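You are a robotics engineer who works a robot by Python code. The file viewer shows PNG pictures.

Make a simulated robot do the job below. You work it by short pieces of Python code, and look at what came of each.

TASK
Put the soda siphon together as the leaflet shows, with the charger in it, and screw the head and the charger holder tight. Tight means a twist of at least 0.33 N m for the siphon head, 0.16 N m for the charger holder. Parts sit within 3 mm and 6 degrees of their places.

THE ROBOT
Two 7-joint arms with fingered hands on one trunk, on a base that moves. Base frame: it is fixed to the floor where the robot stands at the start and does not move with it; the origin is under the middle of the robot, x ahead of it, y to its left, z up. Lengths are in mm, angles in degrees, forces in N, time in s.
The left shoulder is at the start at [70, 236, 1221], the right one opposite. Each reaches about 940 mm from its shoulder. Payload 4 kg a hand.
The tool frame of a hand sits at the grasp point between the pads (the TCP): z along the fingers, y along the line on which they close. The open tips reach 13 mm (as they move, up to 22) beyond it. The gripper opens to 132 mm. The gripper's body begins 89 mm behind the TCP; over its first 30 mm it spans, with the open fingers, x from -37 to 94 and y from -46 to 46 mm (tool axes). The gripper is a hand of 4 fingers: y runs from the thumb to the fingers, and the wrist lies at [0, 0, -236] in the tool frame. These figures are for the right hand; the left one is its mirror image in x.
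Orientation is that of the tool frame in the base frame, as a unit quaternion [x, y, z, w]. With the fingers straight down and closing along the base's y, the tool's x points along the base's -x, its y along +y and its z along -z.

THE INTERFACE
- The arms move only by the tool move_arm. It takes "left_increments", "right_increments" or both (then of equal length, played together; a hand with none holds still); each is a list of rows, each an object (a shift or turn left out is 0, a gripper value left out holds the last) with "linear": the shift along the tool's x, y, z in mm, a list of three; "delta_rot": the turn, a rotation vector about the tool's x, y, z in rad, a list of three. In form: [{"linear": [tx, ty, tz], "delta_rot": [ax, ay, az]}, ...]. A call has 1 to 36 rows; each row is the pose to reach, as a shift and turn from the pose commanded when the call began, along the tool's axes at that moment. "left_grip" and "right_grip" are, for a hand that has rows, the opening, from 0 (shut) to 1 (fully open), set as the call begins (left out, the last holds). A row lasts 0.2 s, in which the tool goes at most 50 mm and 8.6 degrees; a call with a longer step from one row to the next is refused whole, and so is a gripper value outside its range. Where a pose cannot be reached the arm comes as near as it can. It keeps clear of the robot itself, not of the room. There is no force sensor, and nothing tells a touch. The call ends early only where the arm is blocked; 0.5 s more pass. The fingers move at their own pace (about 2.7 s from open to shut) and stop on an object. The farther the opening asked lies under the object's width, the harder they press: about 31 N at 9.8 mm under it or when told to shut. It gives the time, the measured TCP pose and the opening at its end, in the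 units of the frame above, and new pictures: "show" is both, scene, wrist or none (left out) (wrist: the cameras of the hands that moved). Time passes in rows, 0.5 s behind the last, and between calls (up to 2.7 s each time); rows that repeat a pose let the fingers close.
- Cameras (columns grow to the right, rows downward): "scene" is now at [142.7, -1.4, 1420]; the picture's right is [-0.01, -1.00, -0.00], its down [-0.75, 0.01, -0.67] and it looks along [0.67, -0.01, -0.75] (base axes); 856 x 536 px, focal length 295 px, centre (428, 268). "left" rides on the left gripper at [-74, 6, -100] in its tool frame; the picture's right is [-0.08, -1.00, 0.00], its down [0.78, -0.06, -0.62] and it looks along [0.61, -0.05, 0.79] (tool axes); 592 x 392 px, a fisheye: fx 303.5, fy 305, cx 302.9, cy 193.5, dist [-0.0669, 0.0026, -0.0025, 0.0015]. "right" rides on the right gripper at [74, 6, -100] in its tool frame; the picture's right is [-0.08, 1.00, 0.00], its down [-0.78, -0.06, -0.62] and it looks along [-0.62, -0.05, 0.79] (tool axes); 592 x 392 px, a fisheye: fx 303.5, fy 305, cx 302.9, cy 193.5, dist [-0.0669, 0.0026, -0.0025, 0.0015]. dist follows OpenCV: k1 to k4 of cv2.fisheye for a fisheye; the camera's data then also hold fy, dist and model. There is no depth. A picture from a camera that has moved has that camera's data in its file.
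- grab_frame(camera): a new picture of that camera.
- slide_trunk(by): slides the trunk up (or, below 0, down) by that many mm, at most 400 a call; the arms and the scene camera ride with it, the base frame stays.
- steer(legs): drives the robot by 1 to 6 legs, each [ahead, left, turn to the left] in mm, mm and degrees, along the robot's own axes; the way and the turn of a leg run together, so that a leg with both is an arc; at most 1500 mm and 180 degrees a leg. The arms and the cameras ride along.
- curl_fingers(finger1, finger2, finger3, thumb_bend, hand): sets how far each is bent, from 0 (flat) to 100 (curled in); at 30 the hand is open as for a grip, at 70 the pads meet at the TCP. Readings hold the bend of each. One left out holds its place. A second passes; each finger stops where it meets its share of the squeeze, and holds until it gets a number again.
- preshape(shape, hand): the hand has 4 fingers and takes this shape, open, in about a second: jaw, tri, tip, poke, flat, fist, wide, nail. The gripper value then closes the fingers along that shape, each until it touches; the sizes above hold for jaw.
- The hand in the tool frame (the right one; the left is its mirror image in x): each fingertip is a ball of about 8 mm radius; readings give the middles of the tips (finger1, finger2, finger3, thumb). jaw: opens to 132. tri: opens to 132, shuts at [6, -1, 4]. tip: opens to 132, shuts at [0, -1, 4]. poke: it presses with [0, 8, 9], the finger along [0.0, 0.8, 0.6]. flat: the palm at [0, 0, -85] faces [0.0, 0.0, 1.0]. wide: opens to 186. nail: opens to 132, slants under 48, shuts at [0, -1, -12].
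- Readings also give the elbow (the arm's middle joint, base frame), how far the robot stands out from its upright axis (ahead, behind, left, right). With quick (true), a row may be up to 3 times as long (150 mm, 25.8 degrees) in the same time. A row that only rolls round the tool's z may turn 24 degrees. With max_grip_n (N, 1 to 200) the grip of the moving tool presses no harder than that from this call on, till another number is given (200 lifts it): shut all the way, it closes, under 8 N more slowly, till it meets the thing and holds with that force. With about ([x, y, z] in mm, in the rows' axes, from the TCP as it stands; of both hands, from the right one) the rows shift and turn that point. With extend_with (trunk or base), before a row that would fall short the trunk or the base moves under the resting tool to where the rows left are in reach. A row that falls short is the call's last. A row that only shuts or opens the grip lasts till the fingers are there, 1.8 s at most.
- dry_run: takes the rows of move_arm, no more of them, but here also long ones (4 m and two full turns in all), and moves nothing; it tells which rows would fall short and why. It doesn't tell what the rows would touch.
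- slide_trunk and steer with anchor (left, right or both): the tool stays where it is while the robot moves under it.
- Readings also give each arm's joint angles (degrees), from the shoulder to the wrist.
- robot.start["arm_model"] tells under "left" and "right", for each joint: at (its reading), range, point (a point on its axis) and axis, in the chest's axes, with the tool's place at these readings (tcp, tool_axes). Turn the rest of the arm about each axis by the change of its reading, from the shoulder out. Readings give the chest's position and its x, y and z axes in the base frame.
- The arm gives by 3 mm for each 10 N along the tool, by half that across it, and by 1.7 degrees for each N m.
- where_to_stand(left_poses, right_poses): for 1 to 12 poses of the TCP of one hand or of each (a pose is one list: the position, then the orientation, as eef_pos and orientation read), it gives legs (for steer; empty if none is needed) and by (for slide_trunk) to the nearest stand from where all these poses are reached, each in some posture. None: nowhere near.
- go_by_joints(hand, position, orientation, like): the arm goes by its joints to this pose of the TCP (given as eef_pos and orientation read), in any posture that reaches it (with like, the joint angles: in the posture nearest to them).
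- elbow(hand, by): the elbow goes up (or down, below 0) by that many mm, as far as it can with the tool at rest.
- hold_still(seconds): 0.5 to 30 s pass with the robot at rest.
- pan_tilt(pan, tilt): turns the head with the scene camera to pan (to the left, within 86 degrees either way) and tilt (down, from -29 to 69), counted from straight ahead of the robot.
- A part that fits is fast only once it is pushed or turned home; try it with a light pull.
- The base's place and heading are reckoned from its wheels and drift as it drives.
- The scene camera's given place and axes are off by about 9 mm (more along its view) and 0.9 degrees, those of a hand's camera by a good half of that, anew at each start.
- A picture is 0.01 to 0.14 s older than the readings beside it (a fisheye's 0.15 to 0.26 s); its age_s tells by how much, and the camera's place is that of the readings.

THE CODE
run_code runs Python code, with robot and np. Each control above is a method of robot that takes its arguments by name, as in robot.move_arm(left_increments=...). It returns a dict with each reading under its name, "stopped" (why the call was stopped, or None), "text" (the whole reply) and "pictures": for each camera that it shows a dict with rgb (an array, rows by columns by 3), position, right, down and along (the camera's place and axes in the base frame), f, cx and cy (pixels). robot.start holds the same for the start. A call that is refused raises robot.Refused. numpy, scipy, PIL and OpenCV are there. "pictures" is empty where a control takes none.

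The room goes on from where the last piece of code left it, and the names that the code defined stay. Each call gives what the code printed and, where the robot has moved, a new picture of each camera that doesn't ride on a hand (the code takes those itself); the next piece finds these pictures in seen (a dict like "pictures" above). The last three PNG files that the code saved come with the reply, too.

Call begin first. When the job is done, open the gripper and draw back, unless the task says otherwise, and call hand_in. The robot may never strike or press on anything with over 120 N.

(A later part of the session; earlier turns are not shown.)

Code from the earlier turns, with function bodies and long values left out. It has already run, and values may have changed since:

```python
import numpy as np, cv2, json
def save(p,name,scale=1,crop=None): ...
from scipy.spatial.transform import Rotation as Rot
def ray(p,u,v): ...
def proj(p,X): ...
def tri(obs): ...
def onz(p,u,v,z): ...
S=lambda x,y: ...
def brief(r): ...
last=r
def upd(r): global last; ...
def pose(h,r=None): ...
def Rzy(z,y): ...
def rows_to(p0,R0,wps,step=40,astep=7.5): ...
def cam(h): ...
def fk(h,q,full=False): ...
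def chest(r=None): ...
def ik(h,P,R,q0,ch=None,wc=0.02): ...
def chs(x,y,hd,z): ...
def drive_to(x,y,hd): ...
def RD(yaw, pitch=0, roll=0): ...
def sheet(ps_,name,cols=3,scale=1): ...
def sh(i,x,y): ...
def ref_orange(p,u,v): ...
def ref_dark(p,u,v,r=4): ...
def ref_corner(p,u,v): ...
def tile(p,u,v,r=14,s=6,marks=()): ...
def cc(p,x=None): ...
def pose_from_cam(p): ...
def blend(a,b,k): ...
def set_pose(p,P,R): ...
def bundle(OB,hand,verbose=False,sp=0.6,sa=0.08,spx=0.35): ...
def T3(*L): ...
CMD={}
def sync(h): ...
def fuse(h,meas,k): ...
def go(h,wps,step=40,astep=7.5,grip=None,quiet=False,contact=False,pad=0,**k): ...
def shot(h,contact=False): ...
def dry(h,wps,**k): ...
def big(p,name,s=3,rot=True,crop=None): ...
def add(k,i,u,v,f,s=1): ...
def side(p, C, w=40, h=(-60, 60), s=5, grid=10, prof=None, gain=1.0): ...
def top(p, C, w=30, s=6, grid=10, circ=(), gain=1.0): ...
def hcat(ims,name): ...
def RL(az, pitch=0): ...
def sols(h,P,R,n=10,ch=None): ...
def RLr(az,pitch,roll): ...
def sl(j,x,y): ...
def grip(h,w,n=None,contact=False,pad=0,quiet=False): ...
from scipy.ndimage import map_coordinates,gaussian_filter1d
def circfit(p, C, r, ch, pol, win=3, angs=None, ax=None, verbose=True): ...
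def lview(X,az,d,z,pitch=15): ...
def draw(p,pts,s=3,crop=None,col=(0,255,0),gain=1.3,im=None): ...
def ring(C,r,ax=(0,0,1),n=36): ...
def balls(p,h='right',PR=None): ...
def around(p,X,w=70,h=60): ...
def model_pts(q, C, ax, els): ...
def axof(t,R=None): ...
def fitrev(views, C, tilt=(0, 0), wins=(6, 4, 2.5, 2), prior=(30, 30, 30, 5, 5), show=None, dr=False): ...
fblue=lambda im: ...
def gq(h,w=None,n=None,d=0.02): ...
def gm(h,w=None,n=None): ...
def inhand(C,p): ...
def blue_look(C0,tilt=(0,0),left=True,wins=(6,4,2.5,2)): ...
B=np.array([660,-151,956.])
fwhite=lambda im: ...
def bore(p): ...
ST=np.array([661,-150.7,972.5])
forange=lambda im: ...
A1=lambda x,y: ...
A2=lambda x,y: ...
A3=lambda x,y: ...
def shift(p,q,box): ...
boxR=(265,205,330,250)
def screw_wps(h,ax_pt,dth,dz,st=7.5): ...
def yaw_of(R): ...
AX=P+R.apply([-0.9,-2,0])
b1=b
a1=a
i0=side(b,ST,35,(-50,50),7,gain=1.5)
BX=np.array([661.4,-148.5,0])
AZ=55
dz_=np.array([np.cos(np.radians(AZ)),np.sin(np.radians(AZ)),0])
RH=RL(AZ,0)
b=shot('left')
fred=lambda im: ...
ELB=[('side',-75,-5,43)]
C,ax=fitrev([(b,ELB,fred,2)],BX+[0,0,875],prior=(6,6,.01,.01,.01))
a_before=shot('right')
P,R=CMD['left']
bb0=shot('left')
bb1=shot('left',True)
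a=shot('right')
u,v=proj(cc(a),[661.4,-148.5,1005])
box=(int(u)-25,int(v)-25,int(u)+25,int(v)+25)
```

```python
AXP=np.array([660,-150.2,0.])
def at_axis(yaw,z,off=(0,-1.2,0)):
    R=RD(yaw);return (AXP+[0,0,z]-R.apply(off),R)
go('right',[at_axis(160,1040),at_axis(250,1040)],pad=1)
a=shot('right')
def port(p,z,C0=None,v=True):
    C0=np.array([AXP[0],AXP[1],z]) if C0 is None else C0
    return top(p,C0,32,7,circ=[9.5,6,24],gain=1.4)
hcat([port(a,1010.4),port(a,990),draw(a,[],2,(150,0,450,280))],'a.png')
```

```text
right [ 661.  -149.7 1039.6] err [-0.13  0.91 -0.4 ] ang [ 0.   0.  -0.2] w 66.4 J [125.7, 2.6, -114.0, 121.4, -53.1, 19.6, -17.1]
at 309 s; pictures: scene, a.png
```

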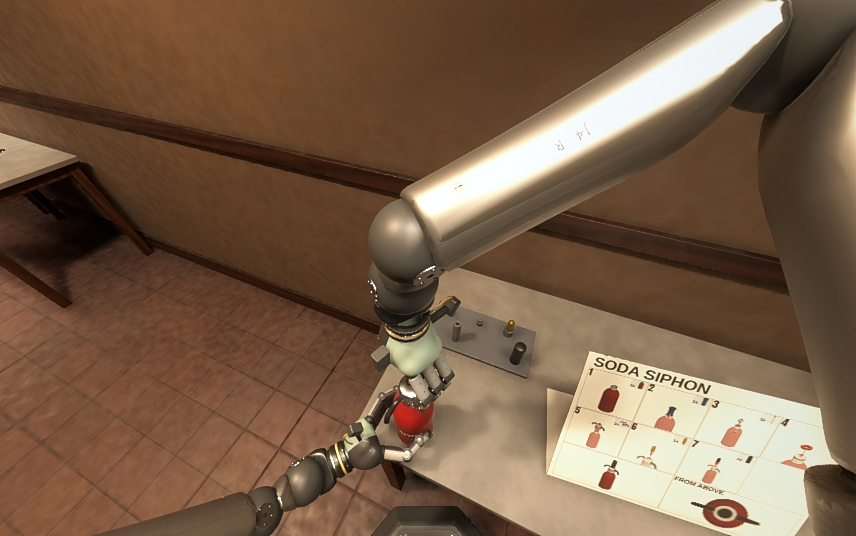

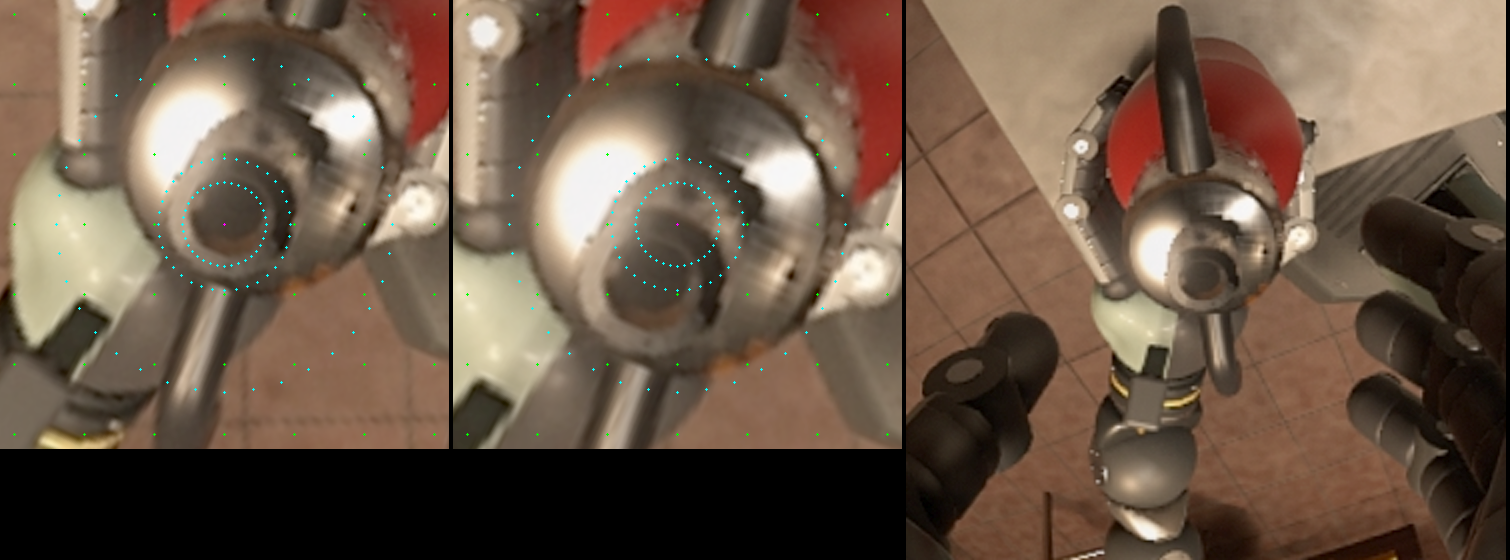

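```python
AXP=np.array([660.2,-149.6,0.])
go('right',[at_axis(250,979.5)],step=12,pad=1)
grip('right',0,n=25,pad=5)
def lag(p,h): # measured yaw minus commanded yaw about the vertical, degrees
    return np.degrees((p['Rh']*CMD[h][1].inv()).as_rotvec())[2]
LB=(345,215,400,300)
def status(ref,boxes=((262,20,305,110),(265,205,330,250))):
    a=shot('right',True);b=shot('left',True)
    print(f"yaw {yaw_of(CMD['right'][1]):.0f} z {a['P'][2]:.1f} (cmd {CMD['right'][0][2]:.1f}) dxy {(a['P']-CMD['right'][0])[:2]} lagR {lag(a,'right'):.2f} lagL {lag(b,'left'):.2f} w {last['right_width']} j7 {last['right_joint angles'][6]}",
          'inhand',[shift(ref[0],a,bx) for bx in boxes],'label',shift(ref[1],b,LB))
    return a,b
ref=(shot('right',True),shot('left',True));status(ref);ims=[draw(ref[0],[],1.5,(190,0,420,280))]
go('right',[(CMD['right'][0]+[0,0,-1.5],None)],contact=True,quiet=True)
for i in range(3):
    go('right',screw_wps('right',AXP,-30,-0.3),astep=8,pad=1,contact=True,quiet=True);a,b=status(ref);ims.append(draw(a,[],1.5,(190,0,420,280)))
    if lag(a,'right')>0.7: break
hcat(ims,'a.png')
```

```text
right [ 660.5 -151.1  979. ] err [-0.83 -1.09 -0.5 ] ang [ 0.   0.  -0.2] w 66.4 J [118.5, -0.6, -119.0, 119.6, -51.5, 11.6, -18.0]
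w 35.2 [[23.9, 16.6, 4.3], [0.4, 27.3, 5.2], [-23.2, 15.7, 4.9], [-0.4, -32.2, 3.0]] [65.0, 58.0, 65.0, 56.0] None
yaw 250 z 979.6 (cmd 979.4) dxy [-0.4 -0.6] lagR -0.26 lagL -0.12 w 35.2 j7 -17.9 inhand [array([0., 0., 1.]), array([0., 0., 1.])] label [0. 0. 1.]
yaw 220 z 979.3 (cmd 977.6) dxy [-0.39 -0.04] lagR 0.26 lagL -0.13 w 34.6 j7 10.5 inhand [array([-2.4 ,  0.6 ,  0.89]), array([0.4 , 0.4 , 0.52])] label [-0.2  0.   1. ]
yaw 190 z 977.9 (cmd 977.3) dxy [-0.9  -0.13] lagR -0.01 lagL -0.19 w 34.6 j7 39.8 inhand [array([-2.4 ,  0.2 ,  0.85]), array([1.2 , 0.2 , 0.14])] label [-0.2  0.   1. ]
yaw 160 z 978.6 (cmd 977.0) dxy [-0.18 -0.97] lagR 0.18 lagL -0.21 w 34.6 j7 69.0 inhand [array([-2.8 ,  0.8 ,  0.84]), array([ 6.6 , -0.2 ,  0.38])] label [-0.2  0.2  1. ]
at 317 s; pictures: scene, a.png
```

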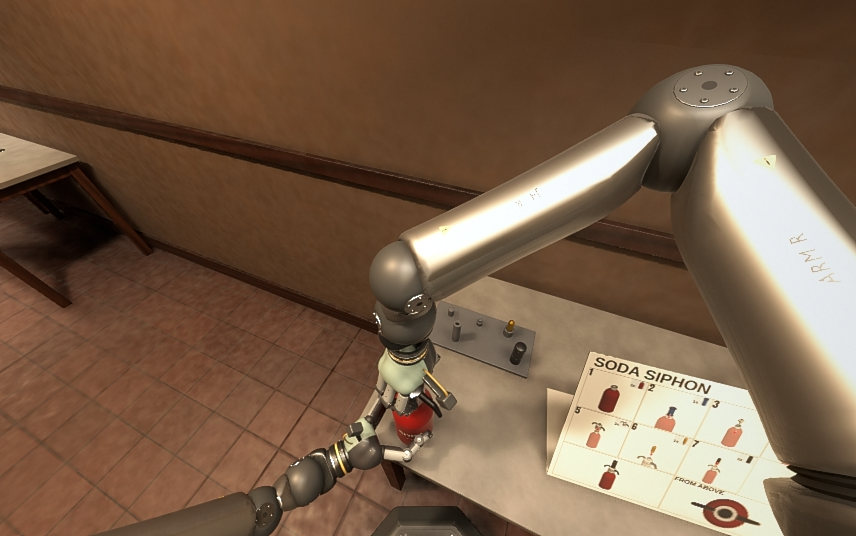

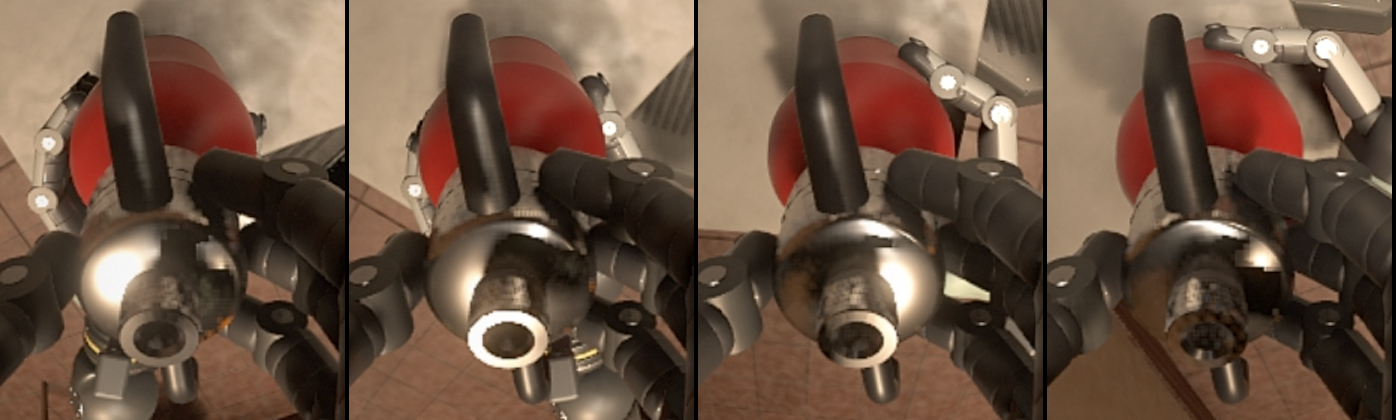

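```python
ims=[]
for i in range(3):
    go('right',screw_wps('right',AXP,-30,-0.35),astep=8,pad=1,contact=True,quiet=True);a,b=status(ref);ims.append(draw(a,[],1.5,(190,0,420,280)))
    if lag(a,'right')>0.7: break
hcat(ims,'a.png')
```

```text
yaw 130 z 977.1 (cmd 976.7) dxy [-0.64 -0.03] lagR 0.00 lagL -0.17 w 34.6 j7 98.1 inhand [array([-2.  ,  2.6 ,  0.69]), array([-12.  ,  12.  ,   0.36])] label [-0.4  0.   1. ]
yaw 100 z 977.9 (cmd 976.3) dxy [-0.48  0.9 ] lagR 0.05 lagL -0.17 w 34.6 j7 127.2 inhand [array([-2.2 , -0.2 ,  0.67]), array([-12.  ,   6.4 ,   0.37])] label [-0.4  0.2  1. ]
yaw 70 z 977.5 (cmd 976.0) dxy [0.1  0.44] lagR -0.06 lagL -0.18 w 34.7 j7 156.7 inhand [array([-5.2 , -6.4 ,  0.63]), array([-6.4,  5.4,  0.4])] label [-0.4  0.4  1. ]
at 320 s; pictures: scene, a.png
```

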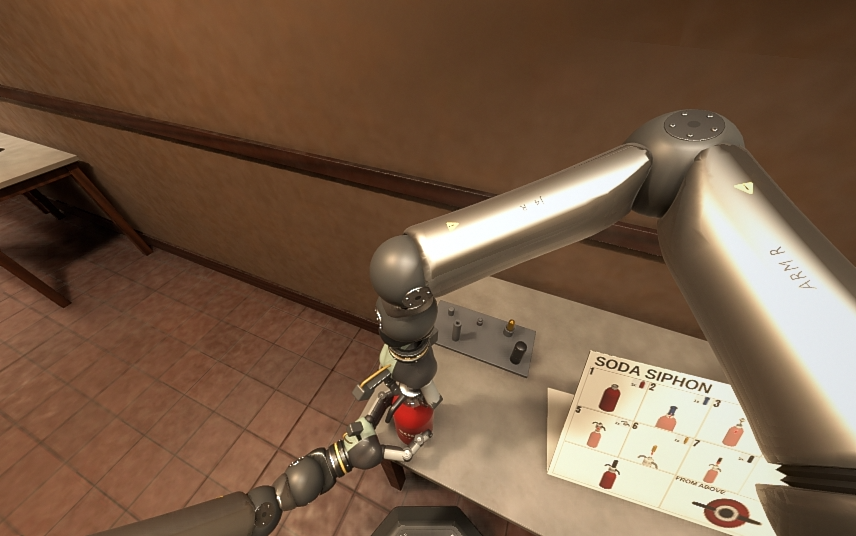

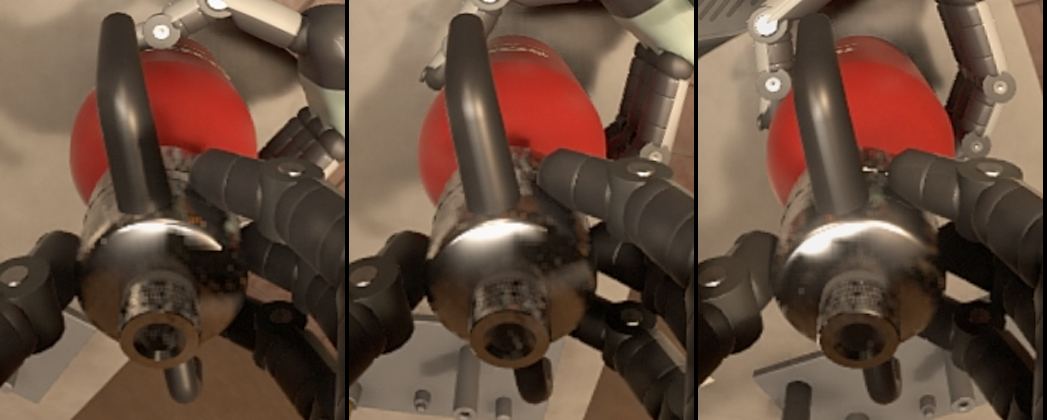

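```python
def wing(p,rows=(80,95)):
    g=fred(p['rgb'].astype(float))[rows[0]:rows[1],235:330].mean(0);th=(g.max()+g.min())/2
    m=np.where(g>th)[0];w=np.clip((th*1.3-g)/(th*0.6),0,1);w[:m[0]]=0;w[m[-1]:]=0
    return round(float(235+(w*np.arange(len(g))).sum()/w.sum()),1)
def status(ref):
    a=shot('right',True);b=shot('left',True)
    try: wg=wing(a)
    except Exception: wg=None
    print(f"yaw {yaw_of(CMD['right'][1]):.0f} z {a['P'][2]:.1f} (cmd {CMD['right'][0][2]:.1f}) dxy {(a['P']-CMD['right'][0])[:2]} lagR {lag(a,'right'):.2f} lagL {lag(b,'left'):.2f} w {last['right_width']} j7 {last['right_joint angles'][6]} wing {wg}",'label',shift(ref[1],b,LB))
    return a,b
def regrip(z,yaw=250,n=25):
    P,R=CMD['right'];go('right',[(P+[0,0,1.3],R)],contact=True,quiet=True)
    grip('right',66,pad=3,quiet=True);y0=yaw_of(R)
    go('right',[((P[0],P[1],1035),R)],step=20,quiet=True)
    go('right',[at_axis((y0+yaw)/2,1035),at_axis(yaw,1035)],pad=1,quiet=True);shot('right')
    go('right',[at_axis(yaw,z)],step=12,pad=1);shot('right')
    grip('right',0,n=n,pad=5)
regrip(977.3)
ref=(shot('right',True),ref[1]);status(ref);ims=[draw(ref[0],[],1.2,(190,0,420,280))]
go('right',[(CMD['right'][0]+[0,0,-1.0],None)],contact=True,quiet=True)
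for i in range(6):
    go('right',screw_wps('right',AXP,-30,-0.35),astep=8,pad=1,contact=True,quiet=True);a,b=status(ref);ims.append(draw(a,[],1.2,(190,0,420,280)))
    if lag(a,'right')>0.55 or abs(wing(a)-wing(ref[0]))>8: break
hcat(ims,'a.png')
```

```text
right [ 662.3 -149.1  976.4] err [ 0.97  0.91 -0.9 ] ang [-0.12 -0.23  0.05] w 66.5 J [119.7, -1.3, -120.4, 119.7, -49.6, 12.0, -17.7]
w 35.2 [[22.8, 13.5, 5.0], [0.2, 26.8, 5.3], [-23.0, 17.7, 5.6], [0.3, -33.6, 2.4]] [67.0, 59.0, 65.0, 55.0] None
yaw 250 z 976.2 (cmd 977.2) dxy [0.57 0.4 ] lagR -0.12 lagL -0.07 w 35.2 j7 -17.7 wing 274.1 label [-0.8  1.   1. ]
yaw 220 z 975.6 (cmd 975.8) dxy [ 0.54 -1.2 ] lagR 0.26 lagL -0.15 w 34.5 j7 11.1 wing 265.9 label [-1.   1.2  1. ]
at 335 s; pictures: scene, a.png
```

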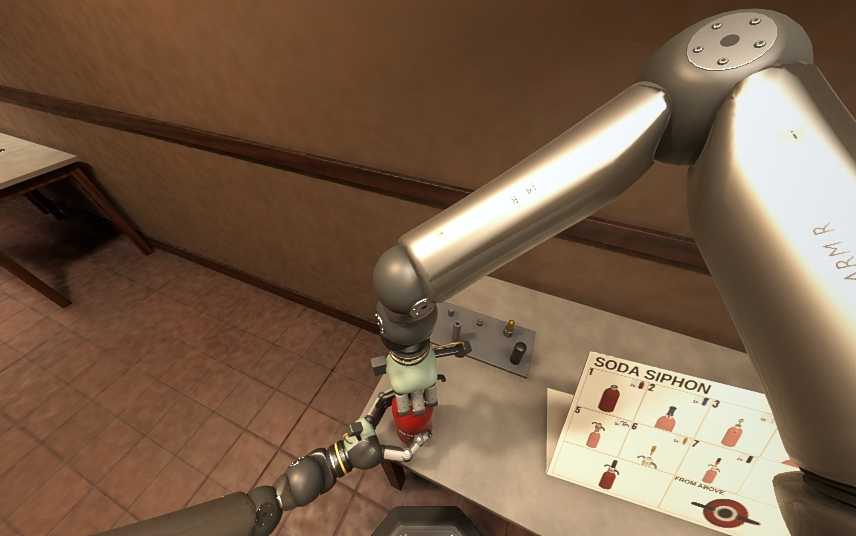

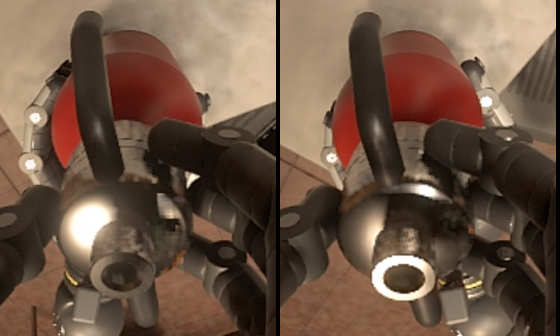

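```python
def wing(p,rows=(92,100)):
    g=fred(p['rgb'].astype(float))[rows[0]:rows[1]].mean(0);hi=np.percentile(g[245:345],85);c=255+np.argmin(gaussian_filter1d(g,5)[255:300]);th=(hi+g[c])/2
    l=c
    while g[l]<th and l>200:l-=1
    r_=c
    while g[r_]<th and r_<380:r_+=1
    L=l+(g[l]-th)/(g[l]-g[l+1]);R_=r_-(g[r_]-th)/(g[r_]-g[r_-1]);return round(float(L+R_)/2,1)
print(wing(ref[0]),wing(a));ims=[]
for i in range(5):
    go('right',screw_wps('right',AXP,-30,-0.35),astep=8,pad=1,contact=True,quiet=True);a,b=status(ref);ims.append(draw(a,[],1.2,(190,0,420,280)))
    if lag(a,'right')>0.55 or abs(wing(a)-wing(ref[0]))>9: break
hcat(ims,'a.png')
```

```text
269.5 268.3
yaw 190 z 976.6 (cmd 975.5) dxy [ 1.24 -0.67] lagR -0.15 lagL -0.20 w 34.5 j7 40.4 wing 266.4 label [-1.    0.8   0.99]
yaw 160 z 976.3 (cmd 975.1) dxy [-1.32 -1.49] lagR 0.26 lagL -0.23 w 34.2 j7 68.8 wing 267.2 label [-1.    0.8   0.99]
yaw 130 z 975.3 (cmd 974.8) dxy [-0.16 -0.84] lagR 0.20 lagL -0.19 w 34.2 j7 98.3 wing 266.7 label [-0.8   0.4   0.99]
yaw 100 z 976.0 (cmd 974.4) dxy [-0.3   0.29] lagR 0.09 lagL -0.15 w 34.2 j7 127.5 wing 266.8 label [-0.8   0.6   0.99]
yaw 70 z 975.2 (cmd 974.1) dxy [-0.22 -0.07] lagR -0.04 lagL -0.25 w 34.2 j7 156.6 wing 266.9 label [-0.6   0.4   0.99]
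at 341 s; pictures: scene, a.png
```

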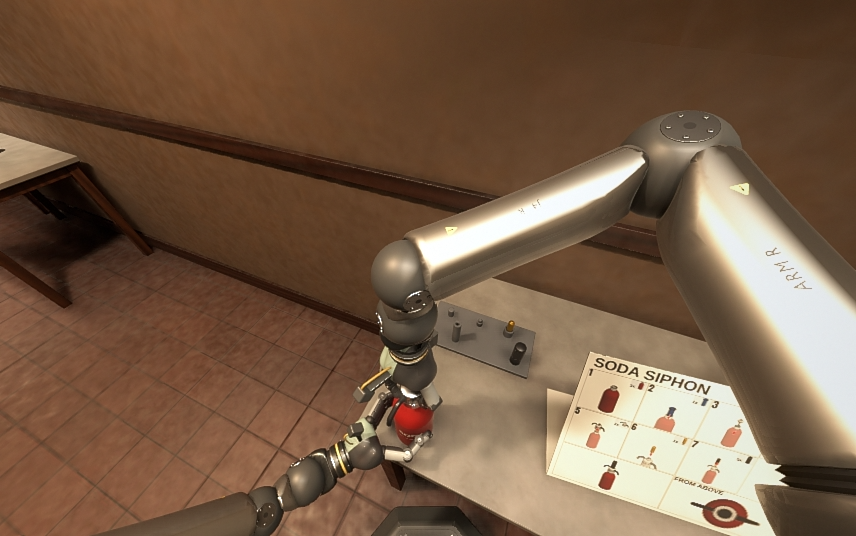

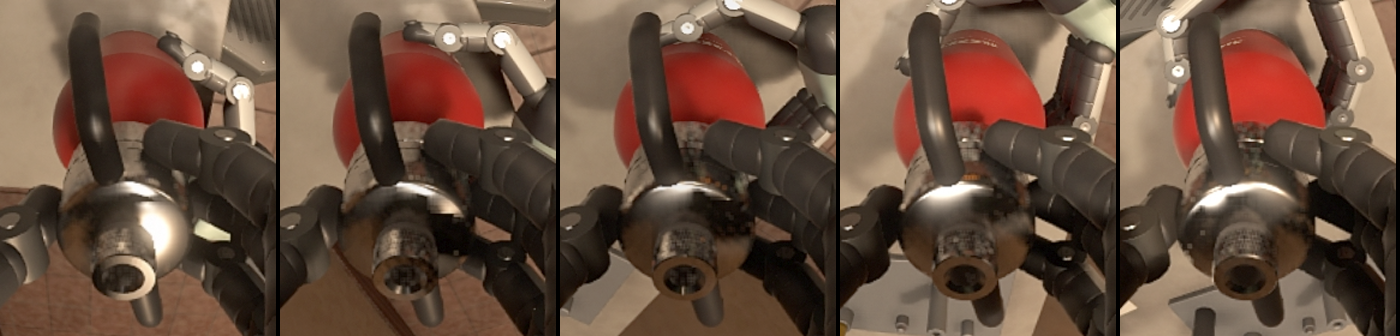

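```python
regrip(975.3,253)
ref=(shot('right',True),ref[1]);status(ref);ims=[draw(ref[0],[],1.1,(190,0,420,280))]
go('right',[(CMD['right'][0]+[0,0,-1.0],None)],contact=True,quiet=True)
for i in range(6):
    go('right',screw_wps('right',AXP,-30,-0.35),astep=8,pad=1,contact=True,quiet=True);a,b=status(ref);ims.append(draw(a,[],1.1,(190,0,420,280)))
    if lag(a,'right')>0.55 or abs(wing(a)-wing(ref[0]))>8: break
hcat(ims,'a.png')
```

```text
right [ 661.6 -149.5  975.3] err [0.25 0.45 0.  ] ang [-0.16  0.02  0.17] w 66.4 J [121.1, -2.3, -122.2, 119.9, -46.8, 12.1, -20.3]
w 35.8 [[23.2, 14.0, 5.0], [0.1, 26.2, 4.6], [-22.2, 17.6, 4.4], [-0.4, -33.1, 2.5]] [67.0, 59.0, 65.0, 55.0] None
yaw 253 z 975.4 (cmd 975.4) dxy [ 0.24 -0.13] lagR 0.06 lagL -0.14 w 35.8 j7 -20.2 wing 276.5 label [0.2 2.2 1. ]
yaw 223 z 974.7 (cmd 974.0) dxy [-0.58 -0.07] lagR 0.07 lagL -0.27 w 35.2 j7 8.7 wing 274.7 label [0.  2.2 1. ]
yaw 193 z 974.5 (cmd 973.7) dxy [-1.05 -0.45] lagR -0.17 lagL -0.34 w 35.2 j7 38.0 wing 273.7 label [0.  2.2 1. ]
yaw 163 z 973.9 (cmd 973.3) dxy [-0.58 -0.32] lagR 0.05 lagL -0.24 w 35.2 j7 66.5 wing 273.9 label [0. 2. 1.]
yaw 133 z 974.2 (cmd 973.0) dxy [-1.48 -0.79] lagR 0.11 lagL -0.23 w 35.2 j7 95.8 wing 273.6 label [0.2 1.6 1. ]
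yaw 103 z 972.4 (cmd 972.6) dxy [-1.17 -0.22] lagR -0.12 lagL -0.19 w 34.8 j7 124.7 wing 273.5 label [0.4  1.2  0.99]
yaw 73 z 972.7 (cmd 972.3) dxy [-0.7  -1.16] lagR 0.09 lagL -0.16 w 34.8 j7 153.8 wing 272.8 label [0.6  1.2  0.99]
at 362 s; pictures: scene, a.png
```

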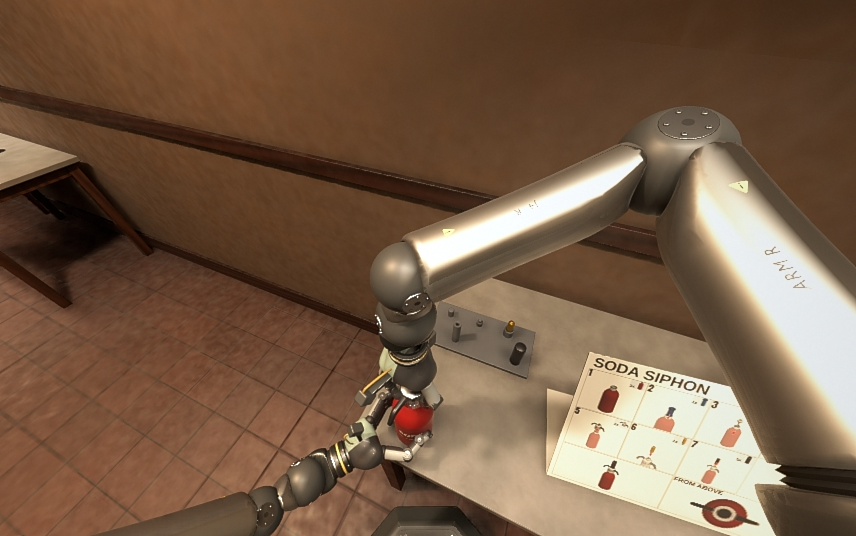

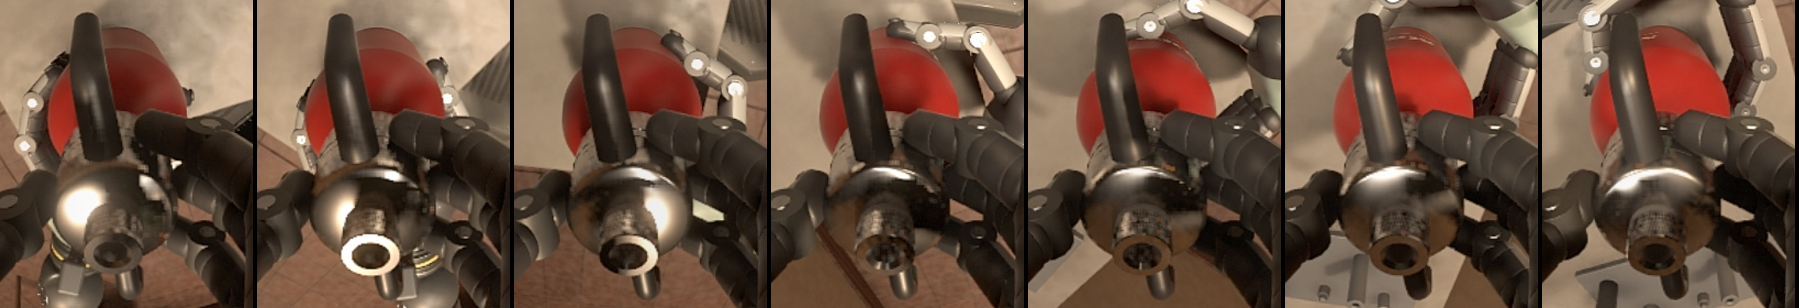

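```python
regrip(972.8,255)
ref=(shot('right',True),ref[1]);status(ref);ims=[draw(ref[0],[],0.8,(190,0,420,280))]
go('right',[(CMD['right'][0]+[0,0,-1.0],None)],contact=True,quiet=True)
for i in range(9):
    go('right',screw_wps('right',AXP,-20,-0.24),astep=8,pad=1,contact=True,quiet=True);a,b=status(ref);ims.append(draw(a,[],0.8,(190,0,420,280)))
    if lag(a,'right')>0.55 or abs(wing(a)-wing(ref[0]))>7: break
hcat(ims,'a.png')
```

```text
right [ 662.1 -148.8  972.6] err [ 0.74  1.11 -0.2 ] ang [0.09 0.07 0.05] w 66.3 J [118.0, -0.9, -119.8, 119.5, -50.9, 10.6, -23.2]
w 35.0 [[22.7, 11.7, 5.3], [-0.4, 27.2, 5.0], [-23.1, 16.9, 4.4], [-0.3, -33.1, 2.4]] [68.0, 59.0, 65.0, 55.0] None
yaw 255 z 972.9 (cmd 972.9) dxy [0.41 0.53] lagR -0.02 lagL -0.18 w 35.0 j7 -23.2 wing 273.2 label [0.6  2.8  0.99]
yaw 235 z 971.7 (cmd 971.7) dxy [ 0.28 -0.24] lagR -0.01 lagL -0.23 w 34.3 j7 -3.9 wing 272.1 label [0.4  3.   0.99]
yaw 215 z 971.6 (cmd 971.4) dxy [ 0.76 -1.72] lagR -0.08 lagL -0.30 w 34.3 j7 15.5 wing 271.8 label [0.4  3.   0.99]
yaw 195 z 972.3 (cmd 971.2) dxy [ 0.39 -0.46] lagR -0.15 lagL -0.24 w 34.3 j7 35.0 wing 270.8 label [0.4 2.8 1. ]
yaw 175 z 970.9 (cmd 971.0) dxy [ 0.04 -2.31] lagR -0.07 lagL -0.25 w 34.3 j7 54.4 wing 270.5 label [0.4 2.6 1. ]
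yaw 155 z 971.6 (cmd 970.7) dxy [-0.5  -1.24] lagR 0.17 lagL -0.19 w 33.7 j7 73.6 wing 270.8 label [0.6  2.2  0.99]
yaw 135 z 971.5 (cmd 970.5) dxy [-1.16 -0.96] lagR -0.00 lagL -0.18 w 33.4 j7 92.6 wing 270.7 label [0.6  2.2  0.99]
yaw 115 z 971.2 (cmd 970.2) dxy [-0.84 -1.05] lagR -0.19 lagL -0.15 w 33.4 j7 112.6 wing 270.4 label [0.8  2.   0.99]
yaw 95 z 971.3 (cmd 970.0) dxy [-1.72 -0.8 ] lagR -0.20 lagL -0.25 w 33.4 j7 132.0 wing 270.7 label [0.8  2.   0.99]
yaw 75 z 970.7 (cmd 969.8) dxy [-1.46 -1.63] lagR -0.32 lagL -0.27 w 33.4 j7 151.7 wing 270.2 label [1.   2.   0.99]
at 385 s; pictures: scene, a.png
```

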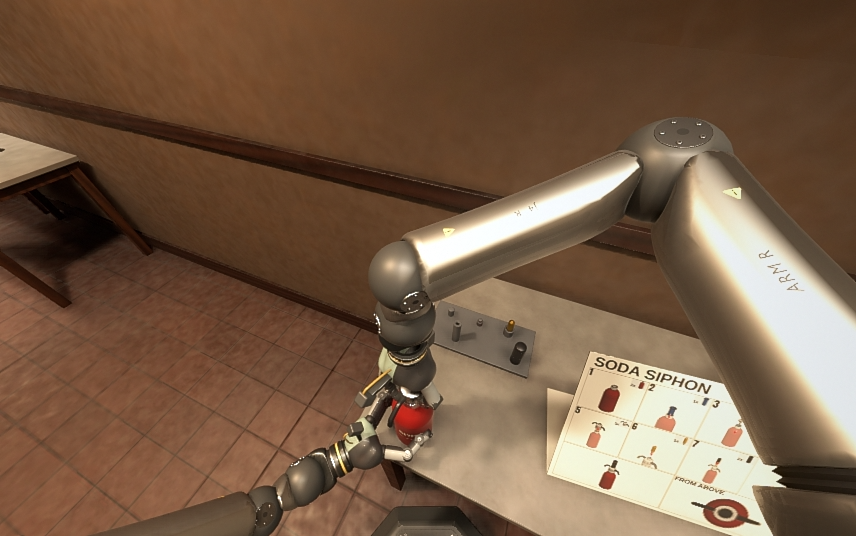

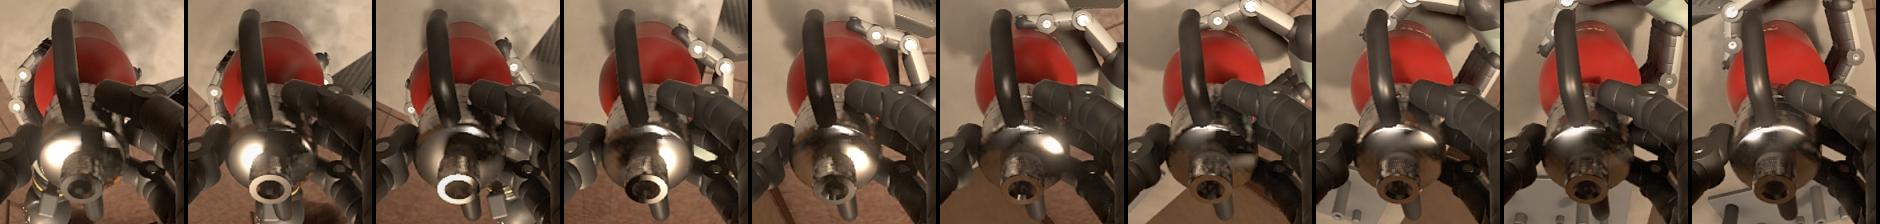

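```python
P,R=CMD['right'];go('right',[(P+[0,0,1.3],R)],contact=True,quiet=True)
grip('right',66,pad=3,quiet=True)
go('right',[((P[0],P[1],1028),R)],step=20,pad=1,quiet=True);v1=shot('right')
go('right',[at_axis(165,1028)],pad=1,quiet=True);v2=shot('right')
go('right',[at_axis(257,1028)],pad=1,quiet=True);v3=shot('right')
hcat([top(v,[660.2,-149.6,1003],22,12,circ=[9.5,6],gain=1.5) for v in(v1,v2,v3)],'a.png')
```

```text
at 394 s; pictures: scene, a.png
```

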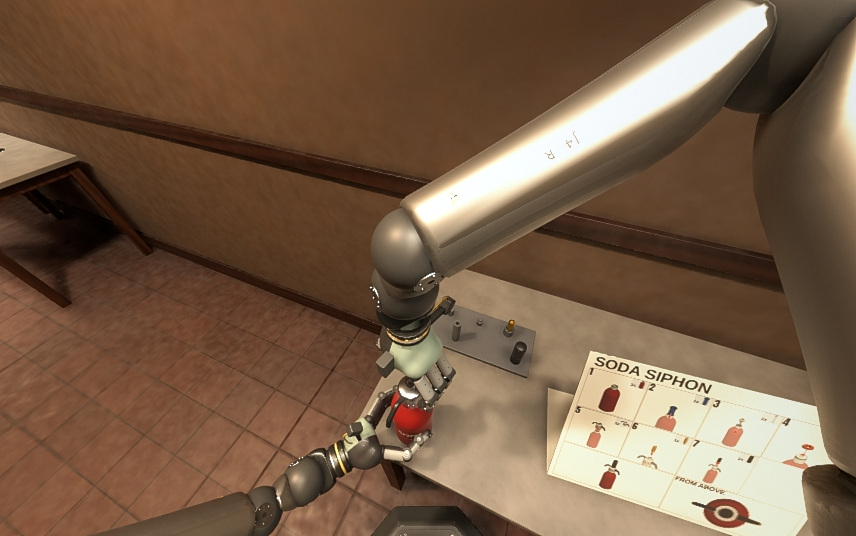

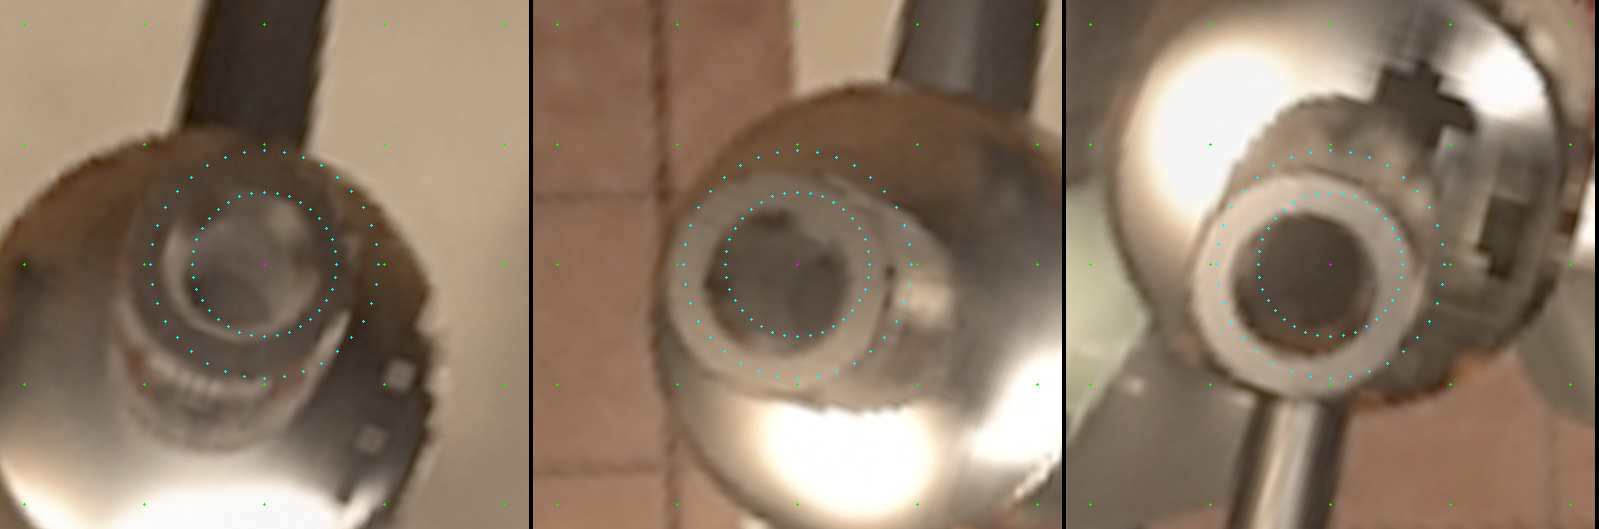

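```python
AXP=np.array([658.5,-150.5,0.])
go('right',[at_axis(257,974)],step=12,pad=1);shot('right');grip('right',0,n=25,pad=5)
def stroke(n=9,d=20,lim=0.5):
    global ref,a,b
    ref=(shot('right',True),ref[1]);status(ref);ims=[draw(ref[0],[],0.8,(190,0,420,280))];l0=lag(ref[0],'right')
    go('right',[(CMD['right'][0]+[0,0,-0.8],None)],contact=True,quiet=True);hit=False
    for i in range(n):
        go('right',screw_wps('right',AXP,-d,-2.6*d/360),astep=8,pad=1,contact=True,quiet=True);a,b=status(ref);ims.append(draw(a,[],0.8,(190,0,420,280)))
        if lag(a,'right')>lim or abs(wing(a)-wing(ref[0]))>7 or abs(shift(ref[1],b,LB)[0])>4: hit=True;break
    hcat(ims,'a.png');return hit
print(stroke())
```

```text
right [ 661.7 -150.2  974.3] err [2.03 0.57 0.3 ] ang [-0.09 -0.07 -0.32] w 66.7 J [119.7, -1.9, -121.3, 119.6, -48.5, 11.5, -24.3]
w 33.7 [[23.0, 12.5, 5.3], [-0.5, 27.6, 4.9], [-22.8, 17.6, 5.8], [-0.5, -33.4, 3.8]] [67.0, 58.0, 64.0, 56.0] None
yaw 257 z 974.3 (cmd 974.1) dxy [1.53 0.29] lagR -0.24 lagL -0.16 w 33.7 j7 -24.3 wing 279.3 label [0.8  3.6  0.99]
yaw 237 z 974.5 (cmd 973.2) dxy [-0.35 -1.01] lagR -0.05 lagL -0.19 w 32.7 j7 -5.1 wing 277.7 label [0.6  4.2  0.99]
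yaw 217 z 973.3 (cmd 973.0) dxy [ 0.55 -0.53] lagR 0.13 lagL -0.21 w 32.7 j7 14.1 wing 277.7 label [0.6  4.2  0.99]
yaw 197 z 973.2 (cmd 972.9) dxy [ 0.27 -1.22] lagR 0.03 lagL -0.23 w 32.7 j7 33.8 wing 276.8 label [0.6  4.   0.99]
yaw 177 z 972.8 (cmd 972.7) dxy [-0.9  -1.08] lagR 0.08 lagL -0.17 w 32.6 j7 52.7 wing 276.7 label [0.6 3.8 1. ]
yaw 157 z 972.8 (cmd 972.6) dxy [-0.31 -1.91] lagR 0.25 lagL -0.26 w 32.6 j7 72.1 wing 276.6 label [0.6  3.8  0.99]
yaw 137 z 972.7 (cmd 972.4) dxy [-0.04 -1.91] lagR 0.03 lagL -0.25 w 32.6 j7 91.6 wing 276.3 label [0.6  3.6  0.99]
yaw 117 z 973.4 (cmd 972.3) dxy [-0.33 -1.09] lagR 0.25 lagL -0.17 w 32.6 j7 110.8 wing 275.6 label [0.6  3.8  0.99]
yaw 97 z 972.6 (cmd 972.2) dxy [-1.65 -1.6 ] lagR 0.34 lagL -0.15 w 32.6 j7 130.2 wing 275.7 label [0.8  3.8  0.99]
yaw 77 z 972.4 (cmd 972.0) dxy [-1.48 -1.  ] lagR 0.19 lagL -0.19 w 32.6 j7 150.0 wing 274.9 label [0.8 3.6 1. ]
False
at 408 s; pictures: scene, a.png
```

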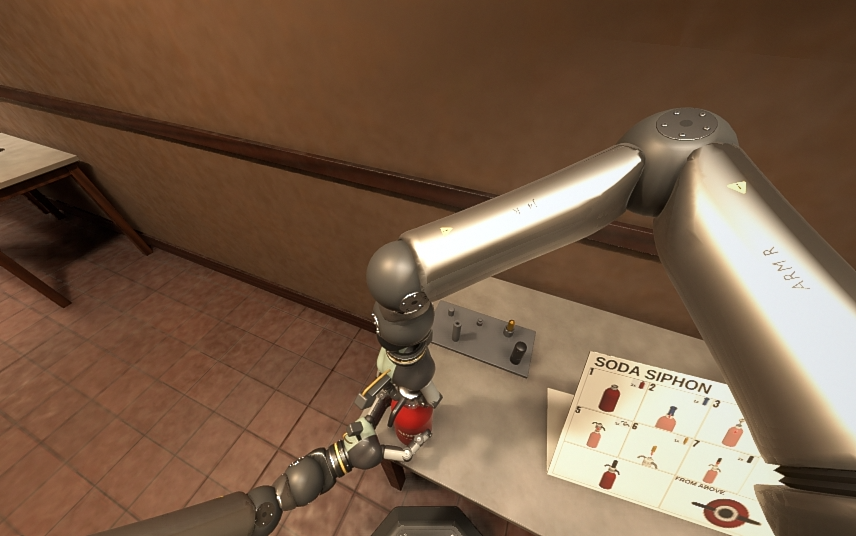

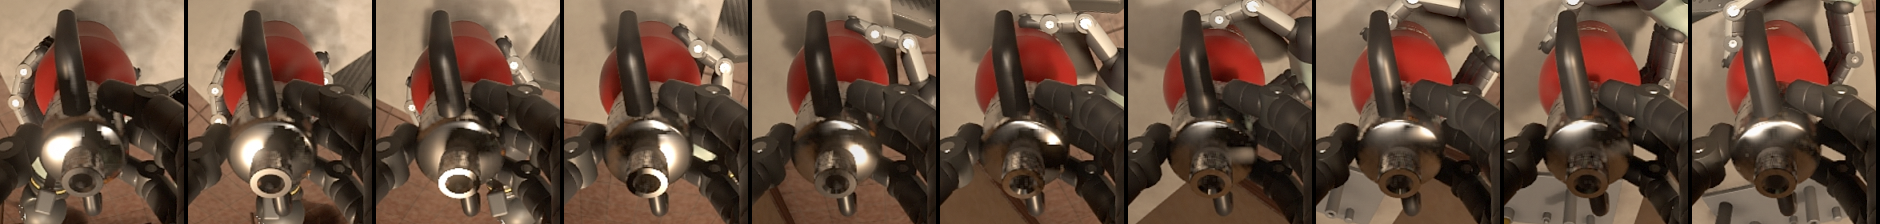

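```python
AXP=np.array([657.9,-151.2,0.])
regrip(972.6,258);print(stroke())
```

```text
right [ 659.8 -152.5  973.9] err [ 0.73 -1.05  1.3 ] ang [ 0.39 -0.12  0.07] w 66.8 J [121.2, -3.1, -122.1, 119.8, -46.9, 11.9, -24.4]
w 34.7 [[23.3, 15.7, 5.0], [0.1, 26.8, 5.3], [-22.3, 16.5, 5.5], [0.1, -32.3, 2.9]] [66.0, 58.0, 65.0, 56.0] None
yaw 258 z 972.9 (cmd 972.8) dxy [ 0.29 -0.45] lagR -0.13 lagL -0.09 w 34.7 j7 -24.4 wing 278.2 label [1.   4.6  0.99]
yaw 238 z 972.0 (cmd 971.8) dxy [-1.14 -0.75] lagR -0.22 lagL -0.18 w 34.8 j7 -5.5 wing 276.2 label [0.8  5.   0.99]
yaw 218 z 972.1 (cmd 971.7) dxy [-0.94 -0.94] lagR 0.22 lagL -0.17 w 34.8 j7 13.2 wing 275.3 label [1.   4.8  0.99]
yaw 198 z 972.1 (cmd 971.5) dxy [-0.94 -0.98] lagR 0.05 lagL -0.22 w 34.4 j7 32.6 wing 274.2 label [0.8  5.   0.99]
yaw 178 z 972.2 (cmd 971.4) dxy [-1.62 -0.73] lagR -0.08 lagL -0.19 w 34.5 j7 52.2 wing 273.4 label [0.8  5.   0.99]
yaw 158 z 972.0 (cmd 971.2) dxy [-0.   -0.83] lagR 0.03 lagL -0.22 w 34.5 j7 71.5 wing 273.7 label [0.8  4.8  0.99]
yaw 138 z 971.6 (cmd 971.1) dxy [-1.04 -0.21] lagR -0.14 lagL -0.23 w 34.1 j7 90.8 wing 273.0 label [0.8  4.8  0.99]
yaw 118 z 971.9 (cmd 970.9) dxy [-0.96 -0.32] lagR 0.05 lagL -0.33 w 34.1 j7 109.9 wing 271.2 label [0.8  4.8  0.99]
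yaw 98 z 971.6 (cmd 970.8) dxy [-1.23 -0.2 ] lagR 0.39 lagL -0.51 w 34.0 j7 128.9 wing 267.8 label [0.4  5.   0.99]
True
at 430 s; pictures: scene, a.png
```

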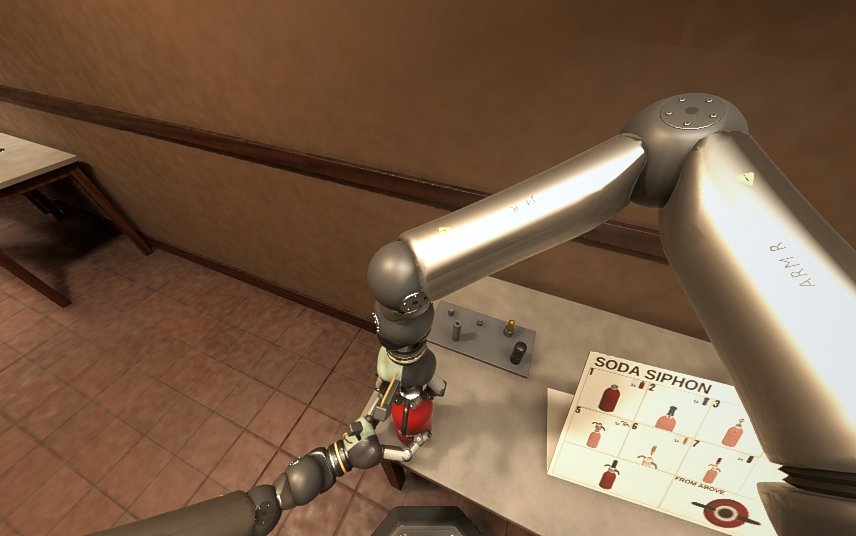

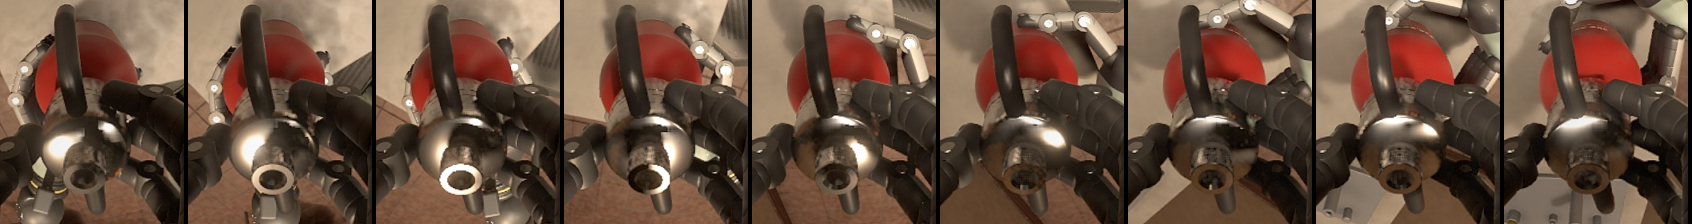

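```python
grip('right',0,n=35,contact=True,pad=2);status(ref);ims=[]
for i in range(6):
    go('right',screw_wps('right',AXP,-6,-0.04,3),astep=8,pad=1,contact=True,quiet=True);a,b=status(ref);ims.append(draw(a,[],1.2,(190,0,420,280)))
    print('    J',last['right_joint angles'],last['left_joint angles'])
    if lag(b,'left')<-1.1 or lag(a,'right')>1.1 or abs(wing(a)-wing(ref[0]))>28 or abs(shift(ref[1],b,LB)[0])>8: break
hcat(ims,'a.png')
```

```text
w 34.2 [[23.0, 14.1, 5.2], [0.1, 26.8, 5.3], [-22.3, 16.5, 5.5], [0.2, -31.1, 2.4]] [66.0, 59.0, 66.0, 56.0] None
yaw 98 z 971.4 (cmd 970.8) dxy [-1.24 -0.14] lagR 0.36 lagL -0.48 w 34.2 j7 129.0 wing 267.8 label [0.6  5.   0.99]
yaw 92 z 971.3 (cmd 970.8) dxy [-0.28 -0.26] lagR 0.62 lagL -0.57 w 34.2 j7 134.5 wing 266.6 label [0.4  5.   0.99]
    J [105.9, 3.7, -108.5, 117.0, -67.0, 6.6, 134.5] [5.4, 49.2, -74.3, 100.9, 20.4, 29.0, 118.1]
yaw 86 z 971.8 (cmd 970.7) dxy [-0.83 -0.46] lagR 0.78 lagL -0.71 w 34.2 j7 140.5 wing 264.5 label [0.2  5.6  0.99]
    J [105.4, 3.7, -108.0, 117.1, -67.8, 6.0, 140.5] [5.5, 49.2, -74.3, 100.8, 20.3, 29.1, 118.1]
yaw 80 z 971.9 (cmd 970.7) dxy [-0.57 -1.28] lagR 0.80 lagL -0.83 w 34.2 j7 146.2 wing 258.7 label [0.   5.4  0.99]
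    J [104.8, 3.8, -107.4, 116.8, -68.7, 5.9, 146.2] [5.6, 49.2, -74.4, 100.8, 20.1, 29.2, 118.2]
yaw 74 z 970.9 (cmd 970.6) dxy [-0.35 -0.75] lagR 1.04 lagL -0.95 w 34.2 j7 151.9 wing 255.3 label [-0.2   5.4   0.99]
    J [104.6, 3.9, -107.5, 116.8, -68.6, 5.7, 151.9] [5.6, 49.1, -74.4, 100.6, 20.1, 29.3, 118.2]
yaw 68 z 972.2 (cmd 970.6) dxy [-0.56 -0.52] lagR 1.11 lagL -1.03 w 33.9 j7 157.7 wing 58.8 label [-0.4   5.8   0.99]
    J [104.0, 4.1, -106.8, 116.9, -69.5, 5.4, 157.7] [5.7, 49.1, -74.4, 100.6, 19.9, 29.4, 118.2]
at 435 s; pictures: scene, a.png
```

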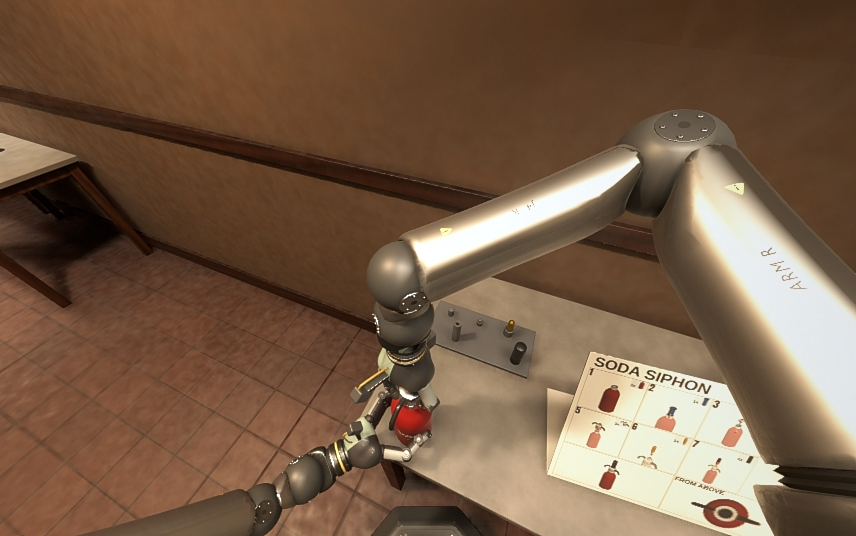

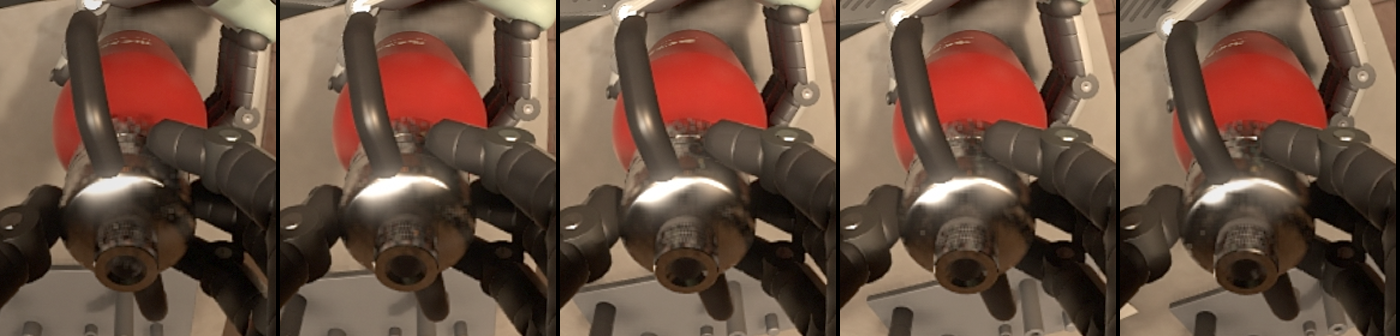

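```python
go('right',screw_wps('right',AXP,2,1.0,3),astep=8,pad=1,contact=True,quiet=True)
grip('right',66,pad=3,contact=True);a=shot('right',True);b=shot('left',True);print('unloaded lags',lag(a,'right'),lag(b,'left'),last['right_joint angles'],last['left_joint angles'])
P,R=CMD['right'];go('right',[((P[0],P[1],1028),R)],step=15,pad=1);v1=shot('right')
grip('left',132,n=30,pad=4);b=shot('left',True);print(lag(b,'left'))
v2=shot('right')
P,R=CMD['left'];go('left',[(P+R.apply([0,0,-100]),R,20),(BX-dz_*125+[0,0,900],RL(AZ,5)),lview(B,75,235,985,15)],pad=1)
b=shot('left')
hcat([side(b,[658,-151,972.5],35,(-50,50),7,gain=1.5),top(v1,[658,-151,1002],22,12,circ=[9.5,6],gain=1.5),top(v2,[658,-151,1002],22,12,circ=[9.5,6],gain=1.5)],'a.png')
```

```text
w 66.8 [[23.3, 41.1, 5.2], [-0.4, 40.7, 4.8], [-23.4, 41.0, 3.9], [0.2, -43.6, 3.4]] [50.0, 50.0, 50.0, 50.0] None
unloaded lags 0.27493567748436176 -0.20818727556804606 [104.2, 4.1, -106.8, 116.7, -69.5, 5.6, 156.4] [5.1, 49.0, -74.3, 100.7, 20.8, 29.0, 118.0]
right [ 657.3 -151.1 1028.5] err [ 0.66 -0.57  0.5 ] ang [0.03 0.06 0.3 ] w 66.6 J [109.9, 5.8, -101.5, 118.6, -72.1, 12.8, 157.7]
w 131.2 [[-23.3, 74.2, 3.8], [-0.1, 74.6, 5.3], [23.1, 73.7, 5.6], [-0.2, -76.3, 3.1]] [30.0, 30.0, 30.0, 30.0] None
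-0.16684345613418544
left [ 634.2 -270.4  940. ] err [-0.73 -2.66  0.6 ] ang [ 0.05 -0.09 -0.19] w 131.2 J [-18.2, 54.1, -75.2, 113.6, 54.0, 41.7, 112.4]
at 444 s; pictures: scene, a.png
```

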